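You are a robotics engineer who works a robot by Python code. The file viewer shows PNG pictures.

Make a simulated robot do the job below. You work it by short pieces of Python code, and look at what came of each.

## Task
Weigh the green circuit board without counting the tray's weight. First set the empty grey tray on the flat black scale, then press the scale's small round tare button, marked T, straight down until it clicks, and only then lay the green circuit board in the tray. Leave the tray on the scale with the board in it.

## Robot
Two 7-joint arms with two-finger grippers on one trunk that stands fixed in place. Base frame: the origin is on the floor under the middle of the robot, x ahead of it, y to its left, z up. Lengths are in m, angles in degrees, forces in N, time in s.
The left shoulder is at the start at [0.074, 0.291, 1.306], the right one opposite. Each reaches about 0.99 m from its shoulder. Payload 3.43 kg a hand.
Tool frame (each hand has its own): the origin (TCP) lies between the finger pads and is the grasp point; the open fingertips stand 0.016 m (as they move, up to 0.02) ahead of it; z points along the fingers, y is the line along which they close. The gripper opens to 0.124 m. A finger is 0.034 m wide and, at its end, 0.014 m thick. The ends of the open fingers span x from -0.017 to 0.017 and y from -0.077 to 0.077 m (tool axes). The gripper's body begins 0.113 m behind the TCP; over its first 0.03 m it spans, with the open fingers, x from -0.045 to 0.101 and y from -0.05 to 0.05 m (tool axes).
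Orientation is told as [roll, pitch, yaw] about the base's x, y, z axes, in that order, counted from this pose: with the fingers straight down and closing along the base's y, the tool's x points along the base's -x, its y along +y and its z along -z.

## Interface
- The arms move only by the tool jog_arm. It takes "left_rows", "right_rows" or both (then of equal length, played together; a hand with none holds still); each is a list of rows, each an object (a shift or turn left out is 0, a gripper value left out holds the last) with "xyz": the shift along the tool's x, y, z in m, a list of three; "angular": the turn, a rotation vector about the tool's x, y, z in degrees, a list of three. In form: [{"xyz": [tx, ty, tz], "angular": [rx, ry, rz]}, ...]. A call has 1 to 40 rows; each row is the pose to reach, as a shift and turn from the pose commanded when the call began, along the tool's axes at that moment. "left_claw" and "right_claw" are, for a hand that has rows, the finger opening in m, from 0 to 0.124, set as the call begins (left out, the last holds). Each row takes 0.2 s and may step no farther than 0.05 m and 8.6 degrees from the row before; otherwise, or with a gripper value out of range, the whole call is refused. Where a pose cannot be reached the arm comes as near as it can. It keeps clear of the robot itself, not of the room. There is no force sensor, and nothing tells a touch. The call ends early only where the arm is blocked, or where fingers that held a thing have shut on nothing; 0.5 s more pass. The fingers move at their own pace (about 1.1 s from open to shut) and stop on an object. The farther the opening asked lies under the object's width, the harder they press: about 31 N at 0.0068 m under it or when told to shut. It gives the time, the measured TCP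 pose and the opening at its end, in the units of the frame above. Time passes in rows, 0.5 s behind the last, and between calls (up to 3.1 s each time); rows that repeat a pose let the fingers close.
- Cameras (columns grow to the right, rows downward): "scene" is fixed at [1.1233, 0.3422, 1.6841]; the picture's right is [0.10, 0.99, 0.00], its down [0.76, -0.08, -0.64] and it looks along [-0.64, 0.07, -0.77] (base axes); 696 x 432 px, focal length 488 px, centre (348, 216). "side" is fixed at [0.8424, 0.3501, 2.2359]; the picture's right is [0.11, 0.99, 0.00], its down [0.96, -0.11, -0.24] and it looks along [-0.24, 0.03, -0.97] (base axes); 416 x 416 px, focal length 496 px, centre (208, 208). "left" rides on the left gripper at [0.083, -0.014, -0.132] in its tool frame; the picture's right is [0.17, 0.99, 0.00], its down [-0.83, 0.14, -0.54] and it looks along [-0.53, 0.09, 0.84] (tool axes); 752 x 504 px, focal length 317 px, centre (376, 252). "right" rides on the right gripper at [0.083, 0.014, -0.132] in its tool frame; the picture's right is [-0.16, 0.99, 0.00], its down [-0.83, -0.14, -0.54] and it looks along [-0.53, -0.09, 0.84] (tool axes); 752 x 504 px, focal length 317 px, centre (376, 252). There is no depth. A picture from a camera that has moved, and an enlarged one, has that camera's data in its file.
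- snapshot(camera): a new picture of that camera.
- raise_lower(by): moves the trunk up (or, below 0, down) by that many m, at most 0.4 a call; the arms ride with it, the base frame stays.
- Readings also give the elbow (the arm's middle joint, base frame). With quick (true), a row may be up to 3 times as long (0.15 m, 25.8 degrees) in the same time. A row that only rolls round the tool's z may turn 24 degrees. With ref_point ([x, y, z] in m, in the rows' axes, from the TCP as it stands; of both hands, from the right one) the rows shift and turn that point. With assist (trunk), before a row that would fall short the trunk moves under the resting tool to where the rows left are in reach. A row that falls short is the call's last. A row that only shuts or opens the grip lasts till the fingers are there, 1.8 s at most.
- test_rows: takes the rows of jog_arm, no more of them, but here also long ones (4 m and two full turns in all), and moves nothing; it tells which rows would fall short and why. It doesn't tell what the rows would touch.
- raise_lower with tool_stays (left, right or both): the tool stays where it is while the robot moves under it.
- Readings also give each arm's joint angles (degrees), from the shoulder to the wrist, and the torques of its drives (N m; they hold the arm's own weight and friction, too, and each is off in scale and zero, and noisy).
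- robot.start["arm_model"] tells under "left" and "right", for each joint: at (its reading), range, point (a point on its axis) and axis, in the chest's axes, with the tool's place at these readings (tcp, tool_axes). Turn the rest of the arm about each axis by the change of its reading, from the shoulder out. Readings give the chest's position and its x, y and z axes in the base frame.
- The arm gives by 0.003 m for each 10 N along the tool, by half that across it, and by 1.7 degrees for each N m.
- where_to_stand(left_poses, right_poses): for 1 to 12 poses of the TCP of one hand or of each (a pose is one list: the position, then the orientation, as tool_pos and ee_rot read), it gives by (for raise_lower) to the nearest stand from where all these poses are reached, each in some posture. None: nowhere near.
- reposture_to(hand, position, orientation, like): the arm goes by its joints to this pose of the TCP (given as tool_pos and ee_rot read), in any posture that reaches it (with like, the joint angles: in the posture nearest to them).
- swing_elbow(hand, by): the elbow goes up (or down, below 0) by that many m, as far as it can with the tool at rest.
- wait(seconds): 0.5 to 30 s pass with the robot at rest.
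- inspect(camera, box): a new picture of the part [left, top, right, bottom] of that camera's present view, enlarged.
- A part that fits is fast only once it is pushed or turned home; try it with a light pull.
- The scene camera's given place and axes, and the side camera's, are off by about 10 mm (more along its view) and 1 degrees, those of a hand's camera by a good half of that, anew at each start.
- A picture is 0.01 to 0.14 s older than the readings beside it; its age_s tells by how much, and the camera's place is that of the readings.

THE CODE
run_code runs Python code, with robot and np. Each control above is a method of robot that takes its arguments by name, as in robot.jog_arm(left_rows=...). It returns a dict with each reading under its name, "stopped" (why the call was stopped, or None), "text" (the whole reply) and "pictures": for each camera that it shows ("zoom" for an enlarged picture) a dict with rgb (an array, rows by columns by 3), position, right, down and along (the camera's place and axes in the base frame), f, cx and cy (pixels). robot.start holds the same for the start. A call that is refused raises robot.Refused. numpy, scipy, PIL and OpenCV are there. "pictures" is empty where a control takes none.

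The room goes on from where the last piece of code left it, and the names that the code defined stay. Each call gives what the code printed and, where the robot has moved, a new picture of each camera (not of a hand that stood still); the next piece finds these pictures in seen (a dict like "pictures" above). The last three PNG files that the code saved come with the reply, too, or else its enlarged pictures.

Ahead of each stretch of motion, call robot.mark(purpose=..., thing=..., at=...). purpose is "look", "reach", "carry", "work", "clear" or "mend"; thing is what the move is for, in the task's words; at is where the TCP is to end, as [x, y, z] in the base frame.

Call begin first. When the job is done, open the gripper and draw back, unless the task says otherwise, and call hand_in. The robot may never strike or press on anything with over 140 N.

Request:
begin()

```text
The code runs in /workdir/runs/start0.
time: 0.0
left_tool_pos: [0.4651, 0.5323, 1.1977]
left_ee_rot: [0.1, -0.1, 0.1]
left_width: 0.124
left_joint angles: [10.0, 131.2, 17.3, 104.6, -74.4, 36.6, 122.3]
left_joint torques: [14.27, 13.02, 6.92, -4.51, 0.05, 0.27, 0.0]
left_elbow: [0.1795, 0.5726, 1.5472]
right_tool_pos: [0.4327, 0.0306, 1.2235]
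right_ee_rot: [0.0, 0.0, 0.0]
right_width: 0.1239
right_joint angles: [157.7, -0.8, -95.9, 96.8, -77.7, 39.9, -170.1]
right_joint torques: [20.17, 7.39, 5.26, -6.01, 0.25, -0.09, 0.1]
right_elbow: [0.3675, -0.2547, 1.5549]
trunk travel left (down, up): [-0.461, 0.13]
chest position: [0.0565, 0.0, 1.3155]
chest axes: [[0.8938, 0.0004, -0.4484], [-0.0004, 1.0, 0.0], [0.4484, 0.0002, 0.8938]]
at 0 s; pictures: scene, right, left, side
```

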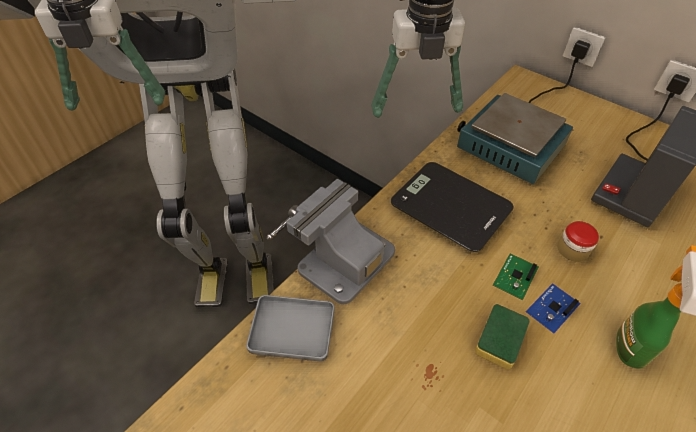

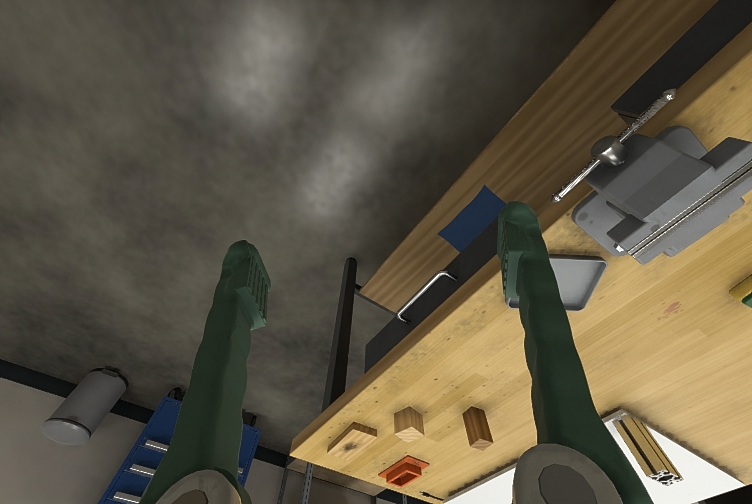

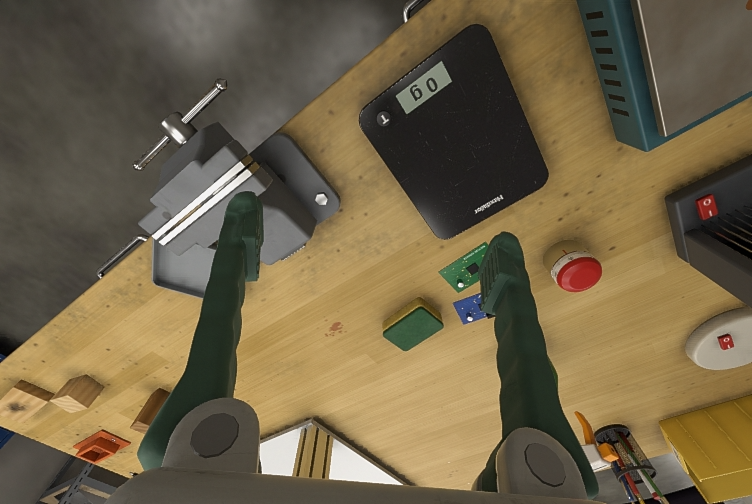

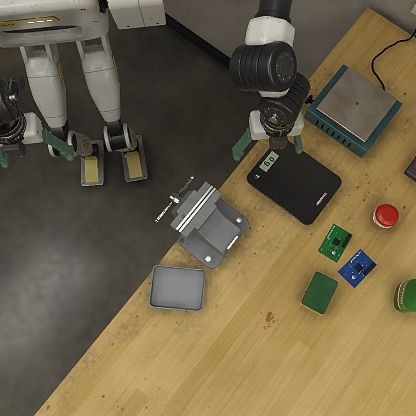

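```python
import pickle, cv2
from PIL import Image
print(robot.start.keys())
print(robot.start['arm_model'])
for k,p in robot.start['pictures'].items():
    print(k,{a:b for a,b in p.items() if a!='rgb'})
Z={}
def zoom(name,cam,box):
    r=robot.inspect(camera=cam,box=box)
    p=r['pictures']['zoom']; Z[name]=p
    Image.fromarray(p['rgb']).save(name+'.png')
    print(name,p['rgb'].shape,{a:b for a,b in p.items() if a!='rgb'})
    return p
zoom('sc_tray','scene',[230,270,350,380]);zoom('sc_scale','scene',[380,150,524,262]);zoom('sc_board','scene',[470,240,590,345])
```

```text
dict_keys(['stopped', 'text', 'time', 'left_tool_pos', 'left_ee_rot', 'left_width', 'left_joint angles', 'left_joint torques', 'left_elbow', 'right_tool_pos', 'right_ee_rot', 'right_width', 'right_joint angles', 'right_joint torques', 'right_elbow', 'trunk travel left (down, up)', 'chest position', 'chest axes', 'pictures', 'arm_model'])
{'left': {'at': [10.04, 131.21, 17.26, 104.59, -74.39, 36.6, 122.3], 'range': [[-66.0, 170.0], [-23.0, 147.0], [-147.0, 147.0], [2.0, 144.0], [-84.0, 84.0], [-115.0, 115.0], [-172.0, 172.0]], 'point': [[0.02, 0.2161, 0.0], [0.02, 0.291, 0.0], [0.0067, 0.3778, 0.0749], [0.0048, 0.5742, 0.2621], [0.2563, 0.4918, 0.3432], [0.308, 0.5323, 0.297], [0.3327, 0.5323, 0.2479]], 'axis': [[0.0, -1.0, 0.0], [0.9847, 0.0, 0.1743], [0.1148, -0.7523, -0.6488], [0.4174, 0.6292, -0.6556], [-0.1159, -0.6787, -0.7252], [-0.7557, 0.534, -0.379], [-0.4483, 0.0, 0.8939]], 'slides': [False, False, False, False, False, False, False], 'tcp': [0.4178, 0.5323, 0.078], 'tool_axes': [[-0.8939, -0.0004, -0.4483], [-0.0003, 1.0, -0.0002], [0.4483, 0.0, -0.8939]]}, 'right': {'at': [157.74, -0.81, -95.93, 96.81, -77.67, 39.94, -170.15], 'range': [[-66.0, 170.0], [-23.0, 147.0], [-147.0, 147.0], [2.0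, 144.0], [-84.0, 84.0], [-115.0, 115.0], [-172.0, 172.0]], 'point': [[0.02, -0.216, 0.0], [0.02, -0.291, 0.0], [0.0637, -0.2893, 0.1068], [0.1686, -0.2536, 0.3544], [0.1934, 0.0217, 0.3393], [0.2664, 0.0305, 0.3071], [0.2911, 0.0304, 0.258]], 'axis': [[0.0, -1.0, 0.0], [0.9255, 0.0, -0.3787], [0.3787, 0.0142, 0.9254], [-0.9211, 0.1034, 0.3754], [0.3867, 0.1319, 0.9127], [-0.1529, 0.9852, -0.0777], [0.4489, -0.0008, -0.8936]], 'slides': [False, False, False, False, False, False, False], 'tcp': [0.3764, 0.0303, 0.0882], 'tool_axes': [[-0.8936, -0.0004, -0.4489], [0.0, 1.0, -0.0009], [0.4489, -0.0008, -0.8936]]}}
scene {'position': array([1.1233, 0.3422, 1.6841]), 'right': array([0.1024, 0.9947, 0.    ]), 'down': array([ 0.7631, -0.0786, -0.6414]), 'along': array([-0.6381,  0.0657, -0.7672]), 'f': 488.2, 'cx': 348.0, 'cy': 216.0, 'age_s': 0.068}
right {'position': array([0.3516, 0.0447, 1.3571]), 'right': array([ 0.1659,  0.9861, -0.0015]), 'down': array([ 0.8301, -0.1389,  0.54  ]), 'along': array([ 0.5323, -0.0908, -0.8417]), 'f': 317.3, 'cx': 376.0, 'cy': 252.0, 'age_s': 0.034}
left {'position': array([0.3818, 0.5187, 1.3294]), 'right': array([-0.1674,  0.9859, -0.0012]), 'down': array([0.83  , 0.1415, 0.5396]), 'along': array([ 0.5322,  0.0893, -0.8419]), 'f': 317.3, 'cx': 376.0, 'cy': 252.0, 'age_s': 0.028}
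side {'position': array([0.8424, 0.3501, 2.2359]), 'right': array([0.1126, 0.9936, 0.    ]), 'down': array([ 0.9634, -0.1092, -0.2447]), 'along': array([-0.2431,  0.0276, -0.9696]), 'f': 496.2, 'cx': 208.0, 'cy': 208.0, 'age_s': 0.049}
sc_tray (432, 696, 3) {'position': array([1.1233, 0.3422, 1.6841]), 'right': array([0.1024, 0.9947, 0.    ]), 'down': array([ 0.7631, -0.0786, -0.6414]), 'along': array([-0.6381,  0.0657, -0.7672]), 'f': 1917.4, 'cx': 575.8, 'cy': -212.1, 'age_s': 0.068}
sc_scale (432, 696, 3) {'position': array([1.1233, 0.3422, 1.6841]), 'right': array([0.1024, 0.9947, 0.    ]), 'down': array([ 0.7631, -0.0786, -0.6414]), 'along': array([-0.6381,  0.0657, -0.7672]), 'f': 1883.2, 'cx': -53.1, 'cy': 254.6, 'age_s': 0.068}
sc_board (432, 696, 3) {'position': array([1.1233, 0.3422, 1.6841]), 'right': array([0.1024, 0.9947, 0.    ]), 'down': array([ 0.7631, -0.0786, -0.6414]), 'along': array([-0.6381,  0.0657, -0.7672]), 'f': 2008.7, 'cx': -400.8, 'cy': -98.7, 'age_s': 0.068}
at 0 s; pictures: sc_tray.png, sc_scale.png, sc_board.png
```

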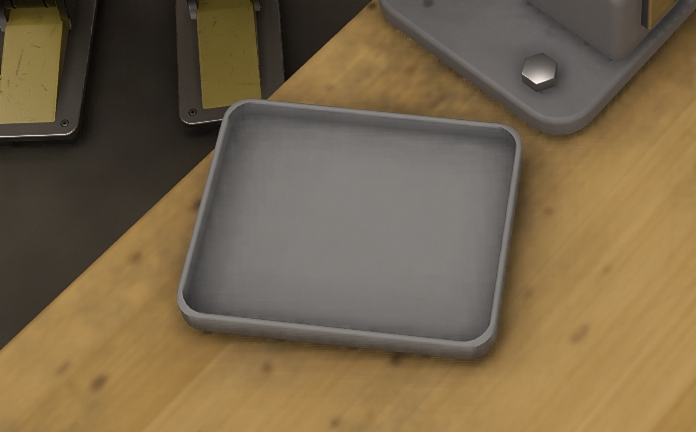

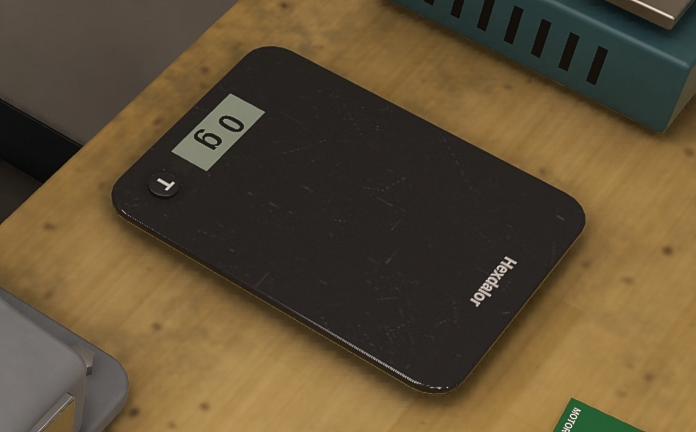

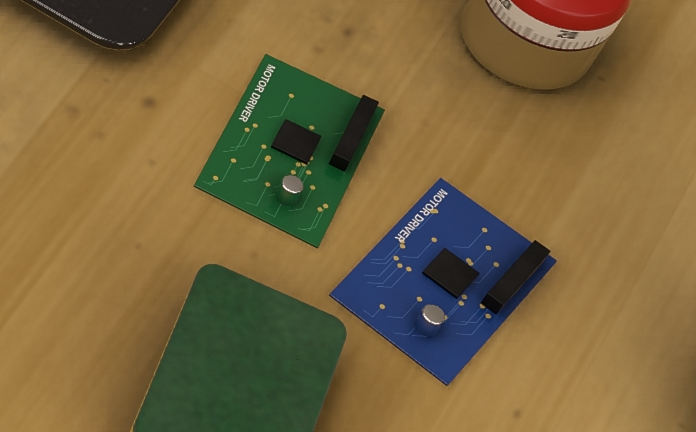

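```python
zoom('l_scale','left',[330,10,580,250]);zoom('l_board','left',[400,215,540,335]);zoom('r_tray','right',[490,225,630,330])
```

```text
l_scale (504, 752, 3) {'position': array([0.3818, 0.5187, 1.3294]), 'right': array([-0.1674,  0.9859, -0.0012]), 'down': array([0.83  , 0.1415, 0.5396]), 'along': array([ 0.5322,  0.0893, -0.8419]), 'f': 666.3, 'cx': 210.1, 'cy': 508.2, 'age_s': 0.028}
l_board (504, 752, 3) {'position': array([0.3818, 0.5187, 1.3294]), 'right': array([-0.1674,  0.9859, -0.0012]), 'down': array([0.83  , 0.1415, 0.5396]), 'along': array([ 0.5322,  0.0893, -0.8419]), 'f': 1332.6, 'cx': -18.8, 'cy': 155.4, 'age_s': 0.028}
r_tray (504, 752, 3) {'position': array([0.3516, 0.0447, 1.3571]), 'right': array([ 0.1659,  0.9861, -0.0015]), 'down': array([ 0.8301, -0.1389,  0.54  ]), 'along': array([ 0.5323, -0.0908, -0.8417]), 'f': 1523.0, 'cx': -507.2, 'cy': 129.6, 'age_s': 0.034}
at 0 s; pictures: l_scale.png, l_board.png, r_tray.png
```

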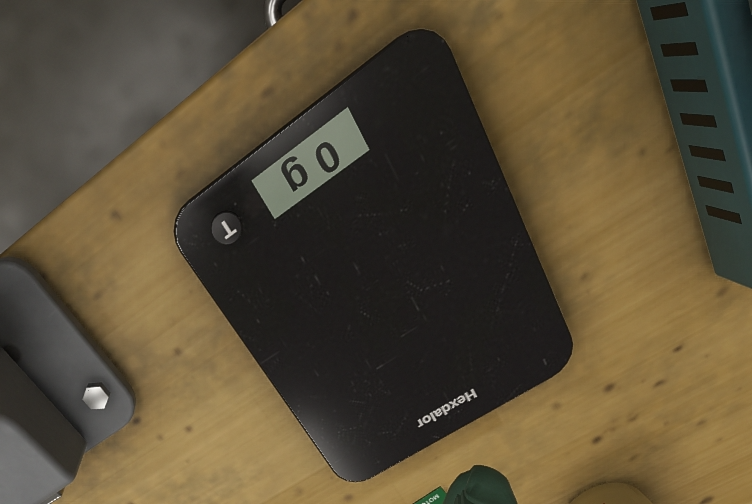

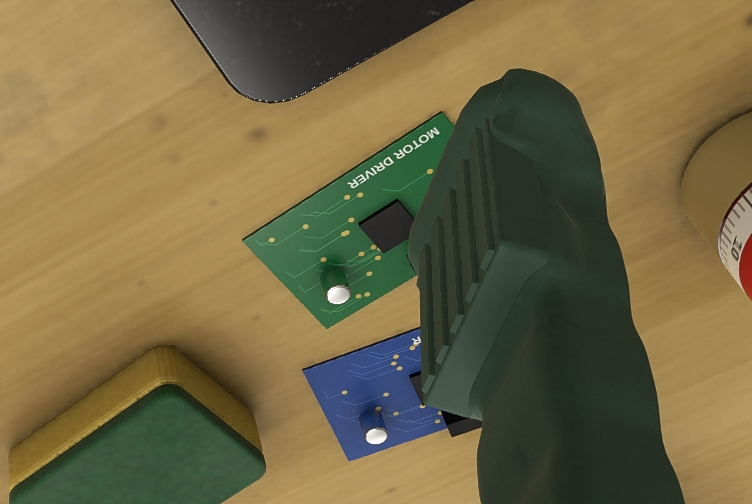

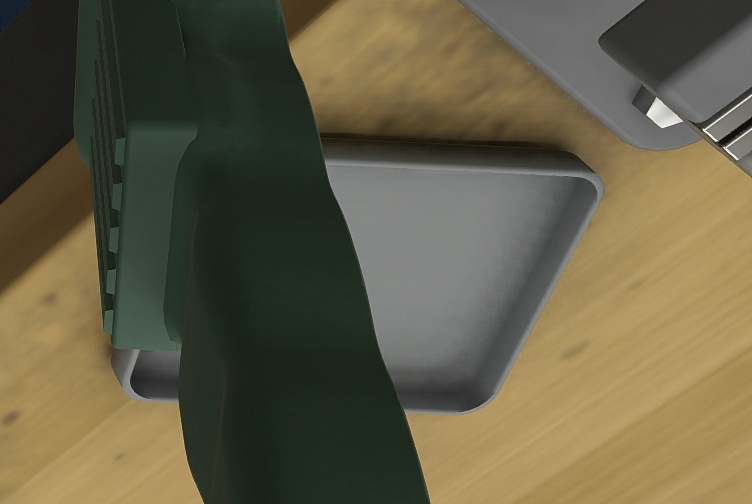

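```python
zoom('sd_tray','side',[138,250,218,330]);zoom('sd_scale','side',[240,130,350,240]);zoom('sd_board','side',[305,215,385,295])
```

```text
sd_tray (416, 416, 3) {'position': array([0.8424, 0.3501, 2.2359]), 'right': array([0.1126, 0.9936, 0.    ]), 'down': array([ 0.9634, -0.1092, -0.2447]), 'along': array([-0.2431,  0.0276, -0.9696]), 'f': 2580.1, 'cx': 364.0, 'cy': -218.4, 'age_s': 0.049}
sd_scale (416, 416, 3) {'position': array([0.8424, 0.3501, 2.2359]), 'right': array([0.1126, 0.9936, 0.    ]), 'down': array([ 0.9634, -0.1092, -0.2447]), 'along': array([-0.2431,  0.0276, -0.9696]), 'f': 1876.4, 'cx': -121.0, 'cy': 295.0, 'age_s': 0.049}
sd_board (416, 416, 3) {'position': array([0.8424, 0.3501, 2.2359]), 'right': array([0.1126, 0.9936, 0.    ]), 'down': array([ 0.9634, -0.1092, -0.2447]), 'along': array([-0.2431,  0.0276, -0.9696]), 'f': 2580.1, 'cx': -504.4, 'cy': -36.4, 'age_s': 0.049}
at 0 s; pictures: sd_tray.png, sd_scale.png, sd_board.png
```

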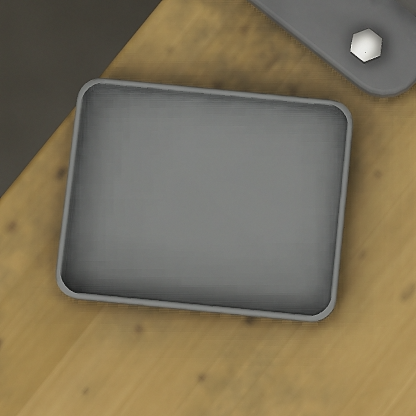

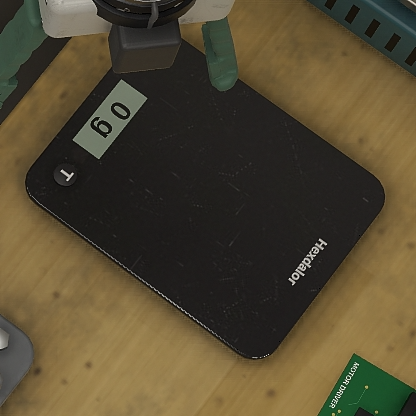

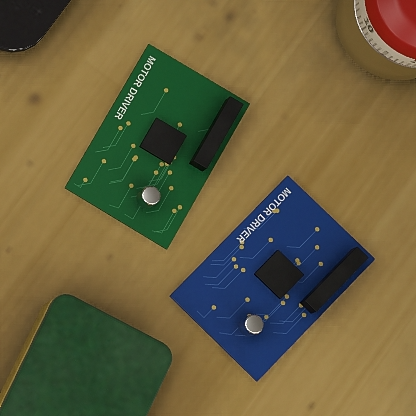

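```python
from scipy.spatial.transform import Rotation as Rot
from scipy.optimize import least_squares
np.set_printoptions(precision=4,suppress=True,linewidth=150)
def ray(p,uv):
    d=p['along']+p['right']*(uv[0]-p['cx'])/p['f']+p['down']*(uv[1]-p['cy'])/p['f']
    return np.array(p['position']),d/np.linalg.norm(d)
def tri(obs):
    A=np.zeros((3,3));b=np.zeros(3)
    for n,uv in obs:
        o,d=ray(Z[n] if isinstance(n,str) else n,uv);M=np.eye(3)-np.outer(d,d);A+=M;b+=M@o
    return np.linalg.solve(A,b)
def proj(p,X):
    d=np.array(X)-p['position'];z=d@p['along']
    return np.array([p['cx']+p['f']*(d@p['right'])/z,p['cy']+p['f']*(d@p['down'])/z]).T
def onz(p,uv,z):
    o,d=ray(p,uv);return o+d*(z-o[2])/d[2]
OBS={
'T':[('sc_scale',(164,184)),('l_scale',(227,229)),('sd_scale',(65,175))],
'LA':[('sc_scale',(231,93)),('l_scale',(348,107)),('sd_scale',(119,80))],
'LB':[('sc_scale',(266,110)),('l_scale',(370,148)),('sd_scale',(147,99))],
'LC':[('sc_scale',(208,171)),('l_scale',(275,219)),('sd_scale',(99,159))],
'LD':[('sc_scale',(171,152)),('l_scale',(251,180)),('sd_scale',(72,140))],
'G1':[('sc_board',(267,54)),('l_board',(443,111)),('sd_board',(149,44))],
'G2':[('sc_board',(385,108)),('sd_board',(250,103))],
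'G3':[('sc_board',(319,246)),('l_board',(327,329)),('sd_board',(167,249))],
'G4':[('sc_board',(194,185)),('l_board',(243,239)),('sd_board',(65,188))],
'B1':[('sc_board',(441,178)),('sd_board',(288,176))],
'B2':[('sc_board',(557,260)),('sd_board',(375,259))],
'B3':[('sc_board',(448,384)),('l_board',(349,461)),('sd_board',(257,381))],
'B4':[('sc_board',(330,294)),('l_board',(303,369)),('sd_board',(170,296))],
'capG':[('sc_board',(292,184)),('l_board',(338,295)),('sd_board',(151,196))],
'capB':[('sc_board',(433,314)),('l_board',(376,436)),('sd_board',(254,324))],
'bolt':[('sc_tray',(539,69)),('r_tray',(668,110)),('sd_tray',(366,45))],
}
for k,o in OBS.items():
    X=tri(o);print(k,X,[np.round(proj(Z[n],X)-uv,1) for n,uv in o])
zoom('sc_lh','scene',[360,0,490,125]);zoom('sc_rh','scene',[40,0,180,125]);zoom('sc_vise','scene',[255,170,405,310])
```

```text
T [0.4457 0.5347 0.9212] [array([ 6. , -7.7]), array([ -7.2, -10.7]), array([ 3.2, 10.1])]
LA [0.3757 0.5865 0.9163] [array([ 5.5, -7.5]), array([ -8.1, -13.8]), array([ 4.4, 10.5])]
LB [0.3928 0.6036 0.918 ] [array([ 6.6, -7.8]), array([ -7.3, -11.8]), array([2.9, 9.8])]
LC [0.4361 0.5612 0.919 ] [array([ 5.9, -8.5]), array([ -6.3, -11. ]), array([ 2.7, 10.7])]
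LD [0.4187 0.5438 0.9171] [array([ 5.8, -7.7]), array([ -6.5, -11.9]), array([ 2.8, 10.7])]
G1 [0.597  0.7226 0.9068] [array([ 13.1, -12. ]), array([-10.4, -11.7]), array([-3.1, 11. ])]
G2 [0.6227 0.7774 0.8795] [array([8.3, 1.1]), array([-7.1, -1.8])]
G3 [0.7033 0.7118 0.9087] [array([ 15.3, -10.1]), array([-9. , -8.7]), array([-4.8,  7.9])]
G4 [0.6662 0.6661 0.9072] [array([13.7, -9.7]), array([-10.1,  -9.1]), array([-3. ,  8.3])]
B1 [0.6636 0.79   0.8794] [array([9.3, 1.4]), array([-7.7, -2.2])]
B2 [0.7119 0.8265 0.8801] [array([11.3,  2.2]), array([-9. , -3.1])]
B3 [0.7739 0.7445 0.9087] [array([18.2, -9.1]), array([-7.8, -7.5]), array([-7.3,  6. ])]
B4 [0.7268 0.7092 0.9077] [array([15.9, -9.4]), array([-8.6, -8. ]), array([-5.4,  7. ])]
capG [0.6771 0.7053 0.9199] [array([ 15.5, -10.9]), array([-9.7, -9.7]), array([-4.8,  8.8])]
capB [0.7467 0.7446 0.9204] [array([ 18.3, -10.3]), array([-8.1, -8.5]), array([-7.4,  7.2])]
bolt [0.6628 0.3717 0.9437] [array([ -2.6, -12. ]), array([  4.1, -12.9]), array([ 0.6, 16.8])]
sc_lh (432, 696, 3) {'position': array([1.1233, 0.3422, 1.6841]), 'right': array([0.1024, 0.9947, 0.    ]), 'down': array([ 0.7631, -0.0786, -0.6414]), 'along': array([-0.6381,  0.0657, -0.7672]), 'f': 1687.3, 'cx': 81.9, 'cy': 746.5, 'age_s': 0.068}
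sc_rh (432, 696, 3) {'position': array([1.1233, 0.3422, 1.6841]), 'right': array([0.1024, 0.9947, 0.    ]), 'down': array([ 0.7631, -0.0786, -0.6414]), 'along': array([-0.6381,  0.0657, -0.7672]), 'f': 1687.3, 'cx': 1170.5, 'cy': 746.5, 'age_s': 0.068}
sc_vise (432, 696, 3) {'position': array([1.1233, 0.3422, 1.6841]), 'right': array([0.1024, 0.9947, 0.    ]), 'down': array([ 0.7631, -0.0786, -0.6414]), 'along': array([-0.6381,  0.0657, -0.7672]), 'f': 1506.5, 'cx': 403.5, 'cy': 141.9, 'age_s': 0.068}
at 0 s; pictures: sc_lh.png, sc_rh.png, sc_vise.png
```

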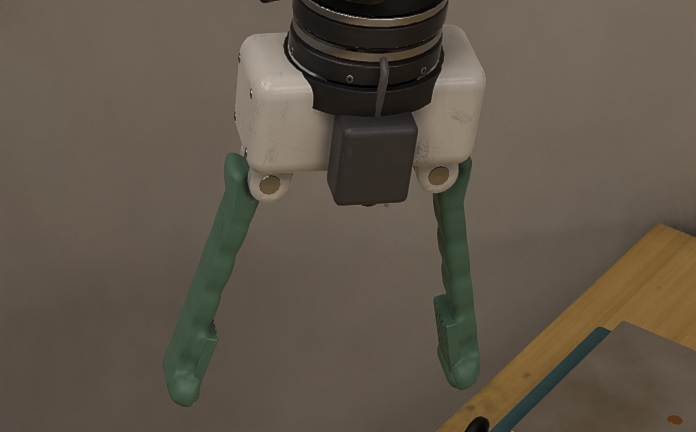

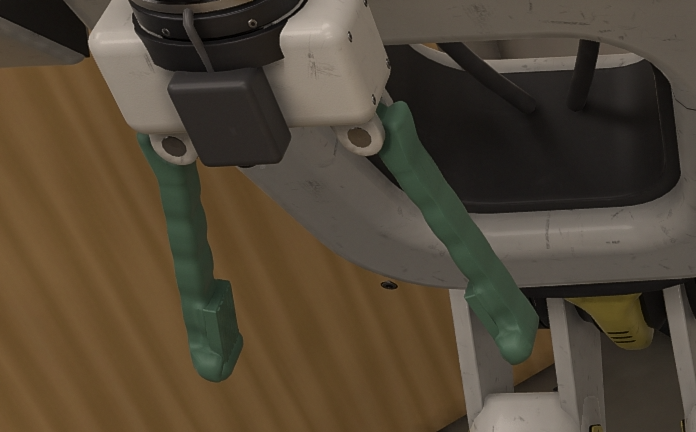

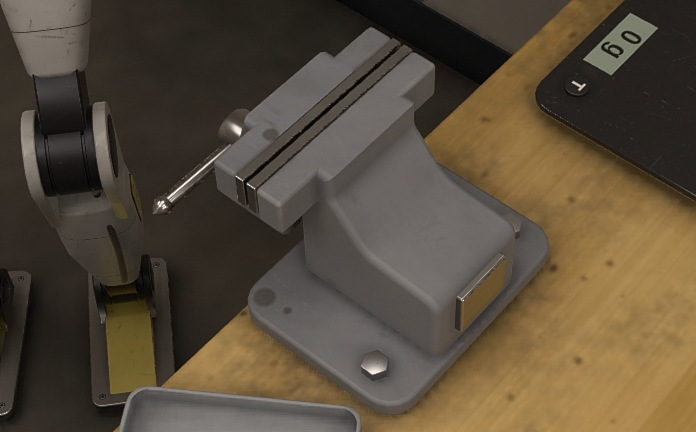

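```python
zoom('sc_lf','scene',[362,55,478,127]);zoom('l_f1','left',[190,175,310,300]);zoom('l_f2','left',[450,220,570,335])
```

```text
sc_lf (432, 696, 3) {'position': array([1.1233, 0.3422, 1.6841]), 'right': array([0.1024, 0.9947, 0.    ]), 'down': array([ 0.7631, -0.0786, -0.6414]), 'along': array([-0.6381,  0.0657, -0.7672]), 'f': 2929.4, 'cx': -84.0, 'cy': 966.0, 'age_s': 0.068}
l_f1 (504, 752, 3) {'position': array([0.3818, 0.5187, 1.3294]), 'right': array([-0.1674,  0.9859, -0.0012]), 'down': array([0.83  , 0.1415, 0.5396]), 'along': array([ 0.5322,  0.0893, -0.8419]), 'f': 1279.3, 'cx': 884.0, 'cy': 310.5, 'age_s': 0.028}
l_f2 (504, 752, 3) {'position': array([0.3818, 0.5187, 1.3294]), 'right': array([-0.1674,  0.9859, -0.0012]), 'down': array([0.83  , 0.1415, 0.5396]), 'along': array([ 0.5322,  0.0893, -0.8419]), 'f': 1390.5, 'cx': -211.3, 'cy': 140.2, 'age_s': 0.028}
at 0 s; pictures: sc_lf.png, l_f1.png, l_f2.png
```

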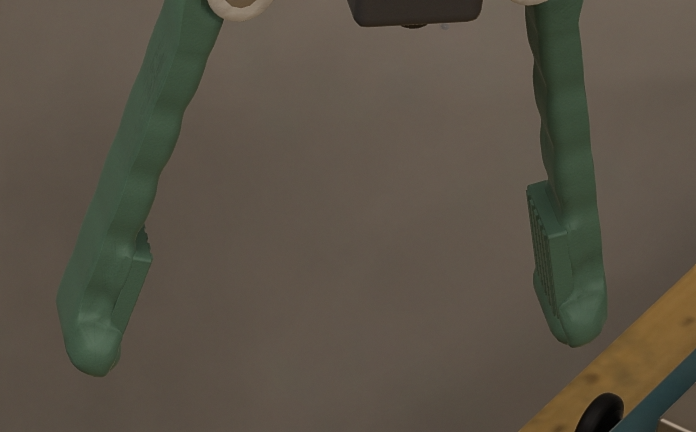

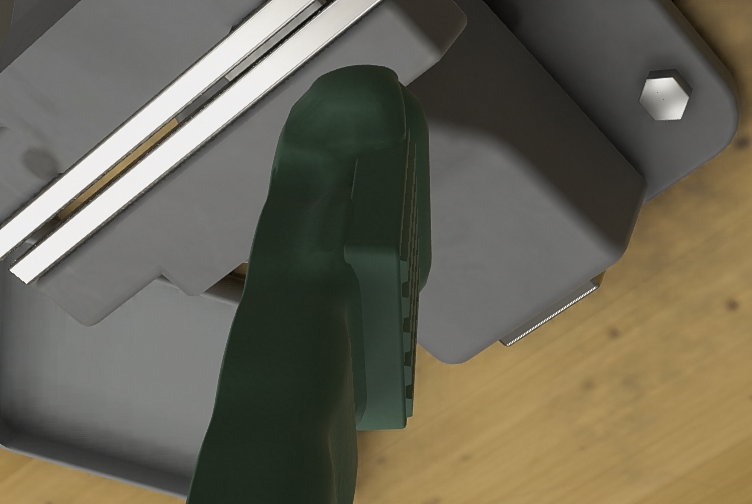

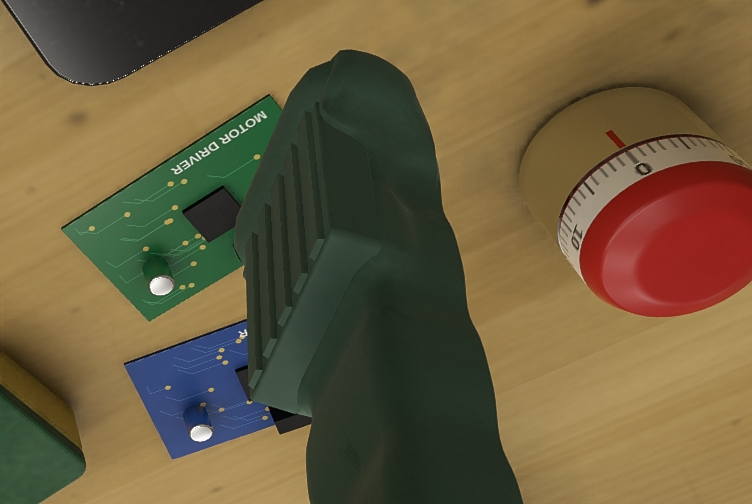

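```python
zoom('l_vise','left',[100,60,370,310]);zoom('r_vise','right',[530,80,752,330]);zoom('sd_vise','side',[148,168,256,276])
```

```text
l_vise (504, 752, 3) {'position': array([0.3818, 0.5187, 1.3294]), 'right': array([-0.1674,  0.9859, -0.0012]), 'down': array([0.83  , 0.1415, 0.5396]), 'along': array([ 0.5322,  0.0893, -0.8419]), 'f': 639.6, 'cx': 660.3, 'cy': 387.1, 'age_s': 0.028}
r_vise (504, 752, 3) {'position': array([0.3516, 0.0447, 1.3571]), 'right': array([ 0.1659,  0.9861, -0.0015]), 'down': array([ 0.8301, -0.1389,  0.54  ]), 'along': array([ 0.5323, -0.0908, -0.8417]), 'f': 639.6, 'cx': -6.0, 'cy': 346.8, 'age_s': 0.034}
sd_vise (416, 416, 3) {'position': array([0.8424, 0.3501, 2.2359]), 'right': array([0.1126, 0.9936, 0.    ]), 'down': array([ 0.9634, -0.1092, -0.2447]), 'along': array([-0.2431,  0.0276, -0.9696]), 'f': 1911.2, 'cx': 231.1, 'cy': 154.1, 'age_s': 0.049}
at 0 s; pictures: l_vise.png, r_vise.png, sd_vise.png
```

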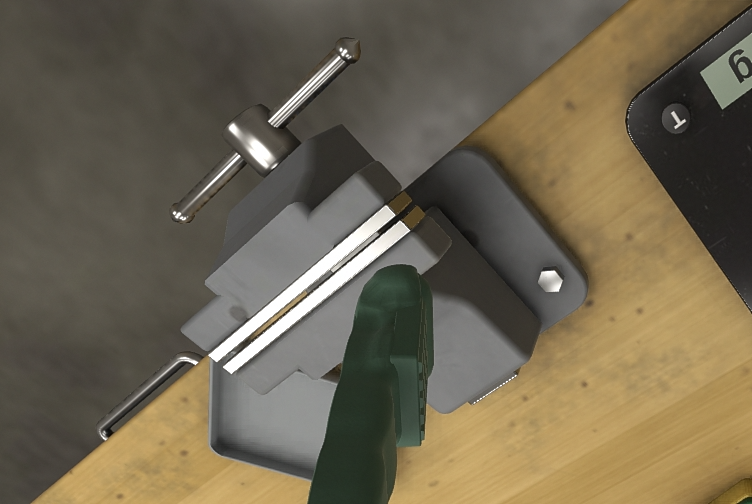

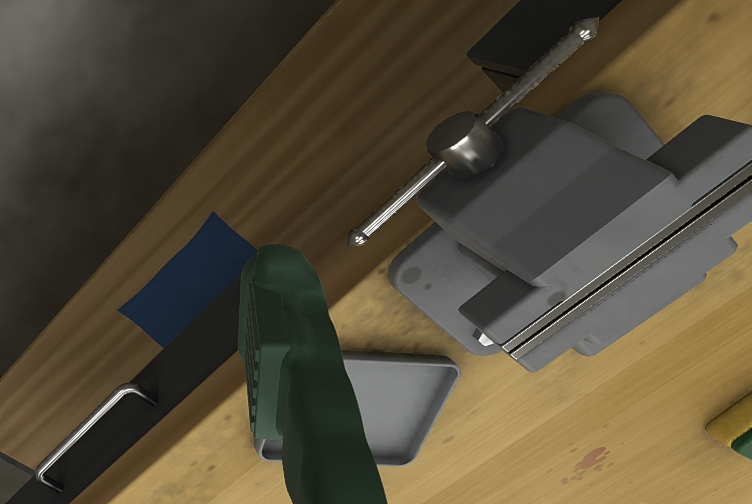

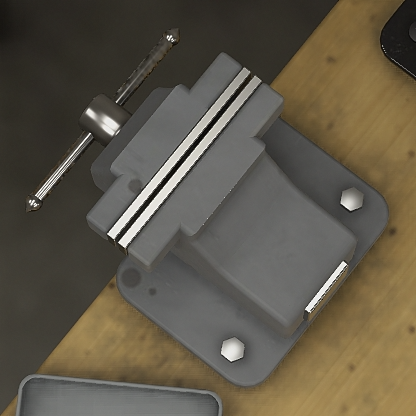

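```python
for k,n in dict(scene='sc_0',left='l_0',right='r_0',side='sd_0').items(): Z[n]=robot.start['pictures'][k]
OBS.update({
'vh1':[('l_vise',(181,213)),('r_vise',(357,239)),('sd_vise',(33,203)),('sc_vise',(162,206))],
'vh2':[('l_vise',(347,50)),('r_vise',(586,29)),('sd_vise',(172,37))],
'vj1':[('l_vise',(230,374)),('r_vise',(513,357)),('sd_vise',(126,246)),('sc_vise',(256,191))],
'vj2':[('l_vise',(208,353)),('r_vise',(502,347)),('sd_vise',(107,234)),('sc_vise',(236,178))],
'vj3':[('l_vise',(426,213)),('sd_vise',(262,81)),('sc_vise',(413,51))],
'vspot':[('l_vise',(238,313)),('r_vise',(557,298)),('sd_vise',(135,186)),('sc_vise',(270,134))],
'vspot2':[('r_vise',(411,275)),('sd_vise',(130,278)),('sc_vise',(265,297))],
'vspot3':[('r_vise',(431,287)),('sd_vise',(153,292)),('sc_vise',(287,310))],
'bolt2':[('l_vise',(550,281)),('sd_vise',(352,199))],
'stain':[('r_vise',(592,458)),('l_0',(336,326)),('sc_0',(431,371)),('sd_0',(269.5,317))],
})
del OBS['bolt']
def cname(n): return n.split('_')[0]
CAMS=['sc','sd','l','r']
def corr(p,e):
    R=np.array([p['right'],p['down'],p['along']]).T
    R2=R@Rot.from_rotvec(e[3:]).as_matrix()
    q=dict(p);q['position']=p['position']+R@e[:3];q['right'],q['down'],q['along']=R2.T
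    return q
R0=np.diag([-1.,1,-1])
def toolR(rpy): return Rot.from_euler('xyz',rpy,degrees=True).as_matrix()@R0
s=robot.start
PL,RL=np.array(s['left_tool_pos']),toolR(s['left_ee_rot']);PR,RR=np.array(s['right_tool_pos']),toolR(s['right_ee_rot'])
# finger end (rounded) centres as weak anchors
ANCH=[('sc_lf',(95,355),PL+RL@[-0.008,-0.069,0.009],5),('sc_lf',(581,325),PL+RL@[-0.008,0.069,0.009],5),
      ('sc_rh',(213,365),PR+RR@[-0.008,-0.069,0.009],4),('sc_rh',(514,349),PR+RR@[-0.008,0.069,0.009],4)]
for n,uv,X,w in ANCH: print(proj(Z[n],X),uv)
PLANES=[['G1','G2','G3','G4','B1','B2','B3','B4'],['LA','LB','LC','LD']]
def bundle():
    global E,P
    keys=list(OBS)
    x0=np.concatenate([np.zeros(24)]+[tri(OBS[k]) for k in keys])
    def res(x):
        e=dict(zip(CAMS,x[:24].reshape(4,6)));pts=dict(zip(keys,x[24:].reshape(-1,3)))
        C={n:corr(Z[n],e[cname(n)]) for n in {n for o in OBS.values() for n,_ in o}|{a[0] for a in ANCH}}
        r=[]
        for k in keys:
            for n,uv in OBS[k]: r+=list((proj(C[n],pts[k])-uv)/1.0)
        for n,uv,X,w in ANCH: r+=list((proj(C[n],X)-uv)/(w*1.5))
        for c in CAMS:
            sc=1 if c in('sc','sd') else .55
            r+=list(e[c][:3]/(np.array([.007,.007,.012])*sc))+list(e[c][3:]/np.radians(.7*sc))
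        for pl in PLANES:
            z=np.array([pts[k][2] for k in pl]);r+=list((z-z.mean())/.0003)
        r.append((pts['stain'][2]-pts['G1'][2]+.0016)/.001)
        return np.array(r)
    sol=least_squares(res,x0,loss='soft_l1',x_scale=.01)
    E=dict(zip(CAMS,sol.x[:24].reshape(4,6)));P=dict(zip(keys,sol.x[24:].reshape(-1,3)))
    for c in CAMS: print(c,E[c][:3],np.degrees(E[c][3:]))
    for k in keys: print(k,P[k],[np.round(proj(C(n),P[k])-uv,1).tolist() for n,uv in OBS[k]])
    for n,uv,X,w in ANCH: print(proj(C(n),X)-uv)
def C(n): return corr(Z[n],E[cname(n)])
bundle()
```

```text
[112.7295 280.9431] (95, 355)
[605.6938 248.2116] (581, 325)
[188.8134 331.0978] (213, 365)
[497.2019 312.4602] (514, 349)
sc [ 0.0017 -0.0111 -0.0242] [ 0.1726  0.0808 -0.2225]
sd [0.0008 0.0061 0.0071] [0.2516 0.1893 0.206 ]
l [-0.0029  0.0008 -0.0112] [ 0.0008  0.1931 -0.1627]
r [ 0.0019 -0.0063 -0.0012] [ 0.6035  0.0306 -0.3297]
T [0.4445 0.5362 0.9369] [[0.2, -0.1], [-0.4, -0.3], [0.3, 0.3]]
LA [0.3758 0.5875 0.9345] [[-0.5, -0.0], [-0.2, -0.0], [2.0, -0.1]]
LB [0.392  0.6047 0.9345] [[-0.6, 0.8], [0.2, 0.2], [0.4, -0.9]]
LC [0.435  0.5626 0.9345] [[-0.6, -0.1], [0.6, -0.2], [0.1, 0.9]]
LD [0.4181 0.545  0.9344] [[0.0, -0.8], [0.1, 0.1], [-0.2, 0.6]]
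G1 [0.5951 0.7256 0.9174] [[-0.4, -0.4], [0.1, 0.3], [0.2, 0.2]]
G2 [0.6318 0.7717 0.9175] [[0.2, 0.3], [-0.2, -0.3]]
G3 [0.7017 0.7155 0.9176] [[-0.2, 0.7], [0.1, -0.7], [0.2, 0.1]]
G4 [0.6643 0.6691 0.9174] [[0.3, -0.1], [-0.2, 0.5], [-0.2, -0.6]]
B1 [0.6719 0.7839 0.9174] [[0.1, -0.1], [-0.1, 0.1]]
B2 [0.719  0.8198 0.9175] [[0.0, 0.2], [-0.0, -0.2]]
B3 [0.7728 0.7484 0.9175] [[-0.2, 0.3], [0.1, -0.3], [0.2, -0.0]]
B4 [0.7253 0.7126 0.9174] [[-0.1, -0.2], [0.0, 0.7], [-0.1, -0.3]]
capG [0.6754 0.7086 0.9297] [[0.5, -0.1], [-0.1, -0.1], [-0.4, 0.0]]
capB [0.7455 0.7483 0.9297] [[0.3, -0.2], [0.1, -0.1], [-0.4, 0.3]]
vh1 [0.5427 0.2537 0.9625] [[-0.5, 0.5], [0.1, -1.6], [-0.1, 0.4], [0.4, 0.1]]
vh2 [0.4362 0.3599 0.9641] [[0.4, -0.2], [0.1, 0.4], [-0.7, -0.2]]
vj1 [0.5969 0.3146 1.039 ] [[2.0, -2.3], [1.6, 0.7], [-1.4, 2.2], [-1.5, -0.4]]
vj2 [0.5868 0.3045 1.0398] [[0.1, 0.9], [-0.4, -0.7], [0.1, 0.3], [-0.0, -0.7]]
vj3 [0.4928 0.4162 1.0296] [[-5.1, 0.0], [1.5, -2.7], [0.5, 5.1]]
vspot [0.5577 0.3255 1.0412] [[-0.3, -0.2], [-0.0, 0.2], [0.0, -0.2], [0.4, 0.3]]
vspot2 [0.5954 0.3132 0.9305] [[-0.1, 0.0], [0.5, -0.0], [-0.3, -0.0]]
vspot3 [0.6071 0.3275 0.932 ] [[-1.4, 0.4], [-0.1, -0.1], [1.5, -0.6]]
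bolt2 [0.5594 0.4714 0.938 ] [[0.1, 0.1], [-0.2, -0.0]]
stain [0.8194 0.5163 0.9159] [[0.3, -0.5], [0.0, 0.4], [-0.6, 0.8], [-0.2, -0.0]]
[ 3.9449 -4.5554]
[-3.624  -4.9298]
[0.9553 3.7149]
[-0.9376  2.4996]
at 0 s; pictures: none, as the robot has not moved
```

```python
zoom('r_f1','right',[200,230,310,340]);zoom('r_f2','right',[460,195,570,315]);zoom('sc_rf','scene',[55,48,171,120])
```

```text
r_f1 (504, 752, 3) {'position': array([0.3516, 0.0447, 1.3571]), 'right': array([ 0.1659,  0.9861, -0.0015]), 'down': array([ 0.8301, -0.1389,  0.54  ]), 'along': array([ 0.5323, -0.0908, -0.8417]), 'f': 1453.7, 'cx': 930.4, 'cy': 100.8, 'age_s': 0.034}
r_f2 (504, 752, 3) {'position': array([0.3516, 0.0447, 1.3571]), 'right': array([ 0.1659,  0.9861, -0.0015]), 'down': array([ 0.8301, -0.1389,  0.54  ]), 'along': array([ 0.5323, -0.0908, -0.8417]), 'f': 1332.6, 'cx': -207.8, 'cy': 239.4, 'age_s': 0.034}
sc_rf (432, 696, 3) {'position': array([1.1233, 0.3422, 1.6841]), 'right': array([0.1024, 0.9947, 0.    ]), 'down': array([ 0.7631, -0.0786, -0.6414]), 'along': array([-0.6381,  0.0657, -0.7672]), 'f': 2929.4, 'cx': 1758.0, 'cy': 1008.0, 'age_s': 0.068}
at 0 s; pictures: r_f1.png, r_f2.png, sc_rf.png
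```

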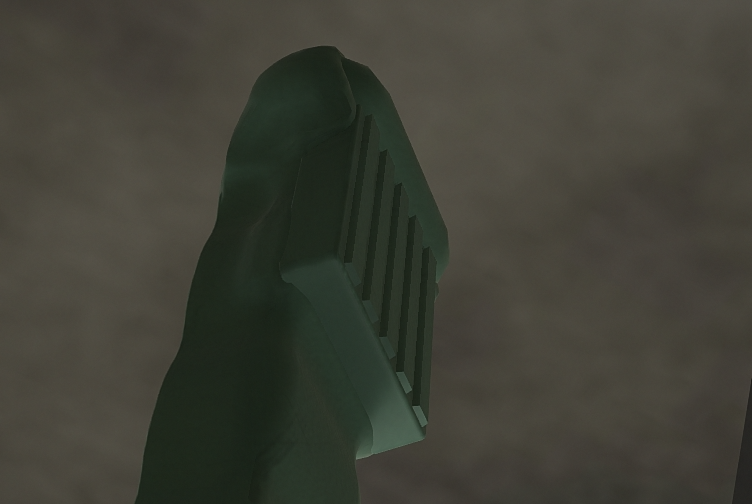

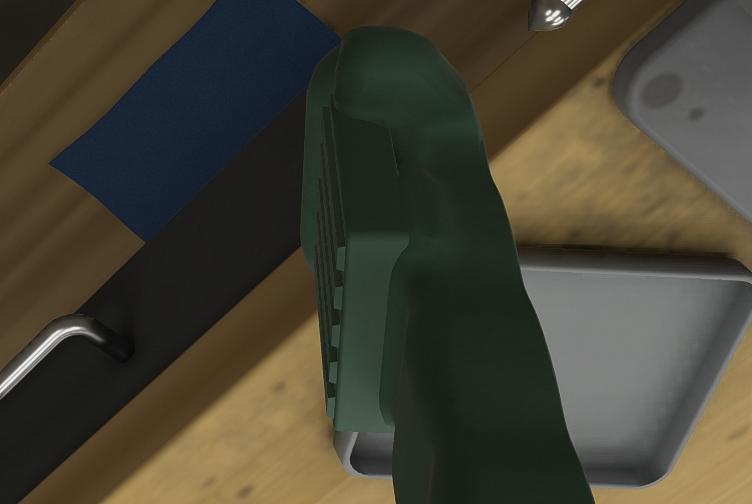

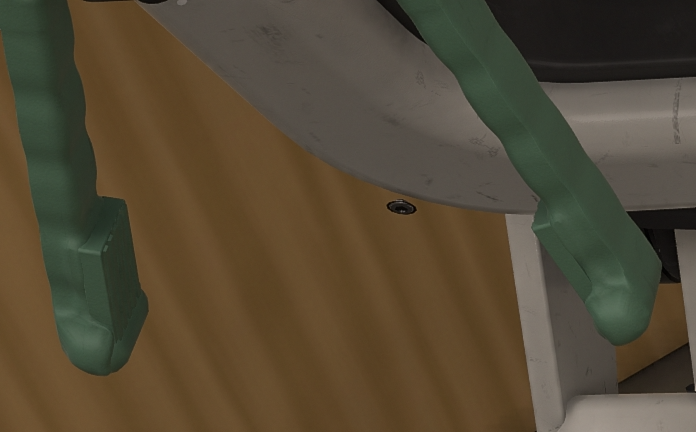

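```python
PADS=[('l_f2',(333,232),'L',1,1),('sc_lf',(528,187),'L',1,1),('l_f2',(250,401),'L',-1,1),('sc_lf',(550,235),'L',-1,1),('l_f1',(401,249),'L',1,-1),('l_f1',(405,428),'L',-1,-1),('sc_lf',(152,260),'L',-1,-1),
('r_f1',(337,258),'R',1,-1),('sc_rf',(125,200),'R',1,-1),('r_f1',(425,439),'R',-1,-1),('sc_rf',(101,251),'R',-1,-1),('r_f2',(347,233),'R',1,1),('r_f2',(336,431),'R',-1,1),('sc_rf',(532,229),'R',-1,1)]
OBS.pop('vj3',None);OBS.pop('vj1',None)
def bundle(verbose=True):
    global E,P,PAD
    keys=list(OBS)
    x0=np.concatenate([np.zeros(24),[.014,.052,-.02]]+[tri(OBS[k]) for k in keys])
    names={n for o in OBS.values() for n,_ in o}|{a[0] for a in PADS}
    def padX(pad,h,sx,sy):
        p,R=(PL,RL) if h=='L' else (PR,RR)
        return p+R@(pad*[sx,sy,1])
    def res(x):
        e=dict(zip(CAMS,x[:24].reshape(4,6)));pts=dict(zip(keys,x[27:].reshape(-1,3)))
        CC={n:corr(Z[n],e[cname(n)]) for n in names}
        r=[]
        for k in keys:
            for n,uv in OBS[k]: r+=list((proj(CC[n],pts[k])-uv)/1.0)
        for n,uv,h,sx,sy in PADS: r+=list((proj(CC[n],padX(x[24:27],h,sx,sy))-uv)/(2.5))
        r=list(np.sign(r)*np.sqrt(2*(np.sqrt(1+np.square(r))-1)))
        for c in CAMS:
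            sc=1 if c in('sc','sd') else .55
            r+=list(e[c][:3]/(np.array([.006,.006,.012])*sc))+list(e[c][3:]/np.radians(.6*sc))
        for pl in PLANES:
            z=np.array([pts[k][2] for k in pl]);r+=list((z-z.mean())/.0003)
        r.append((pts['stain'][2]-pts['G1'][2]+.0016)/.001)
        return np.array(r)
    sol=least_squares(res,x0,x_scale=.01)
    E=dict(zip(CAMS,sol.x[:24].reshape(4,6)));P=dict(zip(keys,sol.x[27:].reshape(-1,3)));PAD=sol.x[24:27]
    sd=np.sqrt(np.diag(np.linalg.inv(sol.jac.T@sol.jac)));SD=dict(zip(keys,sd[27:].reshape(-1,3)))
    for c in CAMS: print(c,E[c][:3],np.degrees(E[c][3:]))
    print('pad',PAD)
    for k in keys:
        if verbose is True or k in verbose: print(k,P[k],SD[k],[np.round(proj(C(n),P[k])-uv,1).tolist() for n,uv in OBS[k]])
    print([np.round(proj(C(n),padX(PAD,h,sx,sy))-uv,1).tolist() for n,uv,h,sx,sy in PADS])
bundle()
```

```text
sc [ 0.0032 -0.0067 -0.0263] [ 0.2789  0.027  -0.3346]
sd [0.0006 0.0065 0.0049] [0.1917 0.2155 0.1033]
l [-0.0015 -0.0005 -0.01  ] [-0.1182  0.1465 -0.2824]
r [-0.0012 -0.0072 -0.0003] [ 0.6021  0.1433 -0.2145]
pad [ 0.0122  0.0554 -0.0214]
T [0.4451 0.537  0.9341] [0.001  0.0007 0.0038] [[0.2, -0.1], [-0.5, -0.2], [0.4, 0.2]]
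LA [0.3761 0.5884 0.9319] [0.0011 0.0008 0.0039] [[-0.5, 0.2], [-0.3, -0.0], [2.1, -0.3]]
LB [0.3923 0.6056 0.9319] [0.0011 0.0008 0.0039] [[-0.7, 0.9], [0.1, 0.1], [0.5, -1.2]]
LC [0.4355 0.5634 0.9319] [0.001  0.0007 0.0039] [[-0.6, -0.2], [0.4, -0.1], [0.2, 0.7]]
LD [0.4185 0.5458 0.9318] [0.001  0.0007 0.0039] [[0.0, -0.8], [0.0, 0.2], [-0.1, 0.4]]
G1 [0.5959 0.7272 0.9147] [0.0011 0.0011 0.0037] [[-0.6, -0.4], [0.2, 0.4], [0.2, 0.1]]
G2 [0.6326 0.7736 0.9148] [0.0012 0.0012 0.0037] [[0.2, 0.3], [-0.2, -0.3]]
G3 [0.703  0.7173 0.9149] [0.0011 0.0011 0.0037] [[-0.2, 0.7], [0.1, -0.8], [0.2, 0.1]]
G4 [0.6655 0.6706 0.9147] [0.001  0.0009 0.0037] [[0.3, -0.2], [-0.3, 0.6], [-0.1, -0.5]]
B1 [0.6729 0.7859 0.9147] [0.0012 0.0012 0.0037] [[0.1, -0.1], [-0.1, 0.1]]
B2 [0.7201 0.822  0.9148] [0.0012 0.0014 0.0037] [[0.1, 0.3], [-0.1, -0.3]]
B3 [0.7742 0.7505 0.9148] [0.0012 0.0012 0.0037] [[-0.1, 0.3], [0.1, -0.5], [0.1, 0.1]]
B4 [0.7267 0.7144 0.9147] [0.0011 0.0011 0.0037] [[-0.1, -0.2], [0.0, 0.6], [-0.1, -0.2]]
capG [0.6766 0.7104 0.927 ] [0.0011 0.001  0.0036] [[0.5, -0.1], [-0.1, -0.1], [-0.3, 0.1]]
capB [0.7468 0.7503 0.927 ] [0.0011 0.0012 0.0037] [[0.4, -0.3], [0.0, -0.2], [-0.4, 0.3]]
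vh1 [0.5441 0.2533 0.9594] [0.0008 0.0006 0.0035] [[-0.2, 0.2], [0.5, -1.0], [-0.4, 0.6], [0.0, 0.2]]
vh2 [0.4369 0.3601 0.961 ] [0.0009 0.0006 0.0034] [[0.5, -0.5], [0.1, 1.1], [-0.5, -0.4]]
vj2 [0.5883 0.3044 1.0369] [0.0007 0.0005 0.0033] [[0.3, 0.5], [-0.1, -0.7], [-0.0, 0.6], [-0.5, -0.8]]
vspot [0.559  0.3255 1.0383] [0.0007 0.0005 0.0033] [[-0.1, -0.4], [0.2, 0.3], [0.0, 0.0], [0.1, 0.2]]
vspot2 [0.5968 0.3133 0.9269] [0.0009 0.0006 0.0036] [[0.2, -0.1], [0.4, -0.0], [-0.6, 0.1]]
vspot3 [0.6086 0.3277 0.9287] [0.0009 0.0007 0.0036] [[-1.1, 0.4], [-0.2, -0.0], [1.3, -0.5]]
bolt2 [0.5605 0.4722 0.9352] [0.001  0.0007 0.0038] [[0.0, 0.0], [-0.1, -0.0]]
stain [0.822  0.5173 0.9133] [0.0015 0.0012 0.0038] [[0.4, -0.7], [-0.1, 0.5], [-0.7, 1.1], [-0.2, 0.2]]
[[-0.9, -0.4], [0.8, -2.8], [1.5, -0.6], [-0.5, 1.0], [-1.7, 0.8], [0.7, -0.1], [1.8, -0.5], [-0.6, -1.9], [0.6, -1.1], [0.2, 1.6], [0.6, 1.9], [1.0, 2.0], [-1.2, -1.9], [-0.4, 0.9]]
at 0 s; pictures: none, as the robot has not moved
```

```python
def rrect(c,yaw,L,W,r,z,n=10):
    pts=[]
    for sx,sy,a0 in[(1,1,0),(-1,1,90),(-1,-1,180),(1,-1,270)]:
        for a in np.radians(np.linspace(a0,a0+90,n)): pts.append([sx*(L/2-r)+r*np.cos(a),sy*(W/2-r)+r*np.sin(a)])
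    pts=np.array(pts);t=np.radians(yaw);Rm=np.array([[np.cos(t),-np.sin(t)],[np.sin(t),np.cos(t)]])
    return np.c_[pts@Rm.T+c[:2],np.full(len(pts),z)]
def sdf(X,c,yaw,L,W,r):
    t=np.radians(yaw);d=X[:2]-c[:2];q=np.abs([d[0]*np.cos(t)+d[1]*np.sin(t),-d[0]*np.sin(t)+d[1]*np.cos(t)])-[L/2-r,W/2-r]
    return np.linalg.norm(np.maximum(q,0))+min(q.max(),0)-r
def fitrr(pts,x0):
    f=lambda x:[sdf(onz(C(n),uv,x[6]),x[:2],*x[2:6])*1000 for n,l in pts.items() for uv in l]
    so=least_squares(f,x0,x_scale=[.01,.01,5,.01,.01,.01,.01]);print(so.x,np.round(so.fun,1));return so.x
def overlay(n,curves,fn,sc=1):
    im=np.ascontiguousarray(Z[n]['rgb']).copy();im=cv2.resize(im,None,fx=sc,fy=sc,interpolation=cv2.INTER_CUBIC)
    for cv_,col in zip(curves,[(255,0,0),(0,255,0),(0,200,255),(255,255,0),(255,0,255)]*3):
        cv2.polylines(im,[np.round((proj(C(n),cv_)*sc-.5)*16).astype(np.int32)],True,col,1,cv2.LINE_AA,4)
    Image.fromarray(im).save(fn)
TR=fitrr({'sd_tray':[(120,81),(220,90),(320,100),(351,130),(344,215),(337,295),(300,320),(200,311),(90,300),(58,270),(68,185),(77,105),(85,84),(347,108),(330,316),(62,292)],
 'sc_tray':[(270,101),(380,111),(490,122),(521,160),(509,240),(497,320),(455,345),(340,332),(215,319),(182,280),(201,205),(222,125),(232,104),(517,130),(489,342),(182,309)],
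 'r_tray':[(340,163),(450,167),(560,170),(594,218),(550,300),(506,380),(440,415),(160,402),(601,182),(487,406)]},[.735,.28,89,.14,.11,.012,.93])
SC=fitrr({'sc_scale':[(300,55),(430,121),(560,189),(575,240),(520,305),(468,368),(400,376),(270,300),(140,222),(125,175),(185,115),(240,60),(270,46),(585,213),(112,195),(436,389)],
 'l_scale':[(455,55),(510,185),(565,318),(550,378),(465,428),(380,474),(320,458),(255,363),(188,265),(200,194),(295,120),(385,48),(430,31),(571,356),(350,481),(177,222)]},[.47,.63,45,.21,.16,.018,.932])
overlay('sc_tray',[rrect(TR,*TR[2:7]),rrect(TR,*TR[2:6],.913)],'o1.png',1.5)
overlay('r_tray',[rrect(TR,*TR[2:7]),rrect(TR,*TR[2:6],.913)],'o2.png',1.5)
overlay('sc_scale',[rrect(SC,*SC[2:7]),rrect(SC,*SC[2:6],.913)],'o3.png',1.5)
```

```text
[ 0.7222  0.2892 77.9759  0.1388  0.1087  0.0103  0.9306] [ 0.1  0.4  0.1 -0.3  0.2  0.6  0.1  0.5  0.3 -0.6 -0.4 -0.   0.2  0.1  0.7 -0.   0.1  0.6  0.6  0.4  0.3  0.2 -0.2 -0.5 -0.2 -0.   0.3  0.3  0.6
  0.4  0.7 -0.2 -0.9 -0.7 -0.1  0.  -0.2 -0.8  0.5 -0.7 -1.5 -0.9]
[ 0.4668  0.6365 45.096   0.2179  0.1701  0.0208  0.9313] [-1.3 -0.1 -0.4  0.5 -0.8 -1.6 -0.   0.1 -0.9 -1.  -0.2  0.6 -0.3  0.2  0.6  0.2  0.3  0.6  0.4 -0.3  1.6  0.7  1.   0.4 -0.2 -0.2 -0.1  0.7  0.4
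  0.4 -0.9 -0.6]
at 0 s; pictures: o1.png, o2.png, o3.png
```

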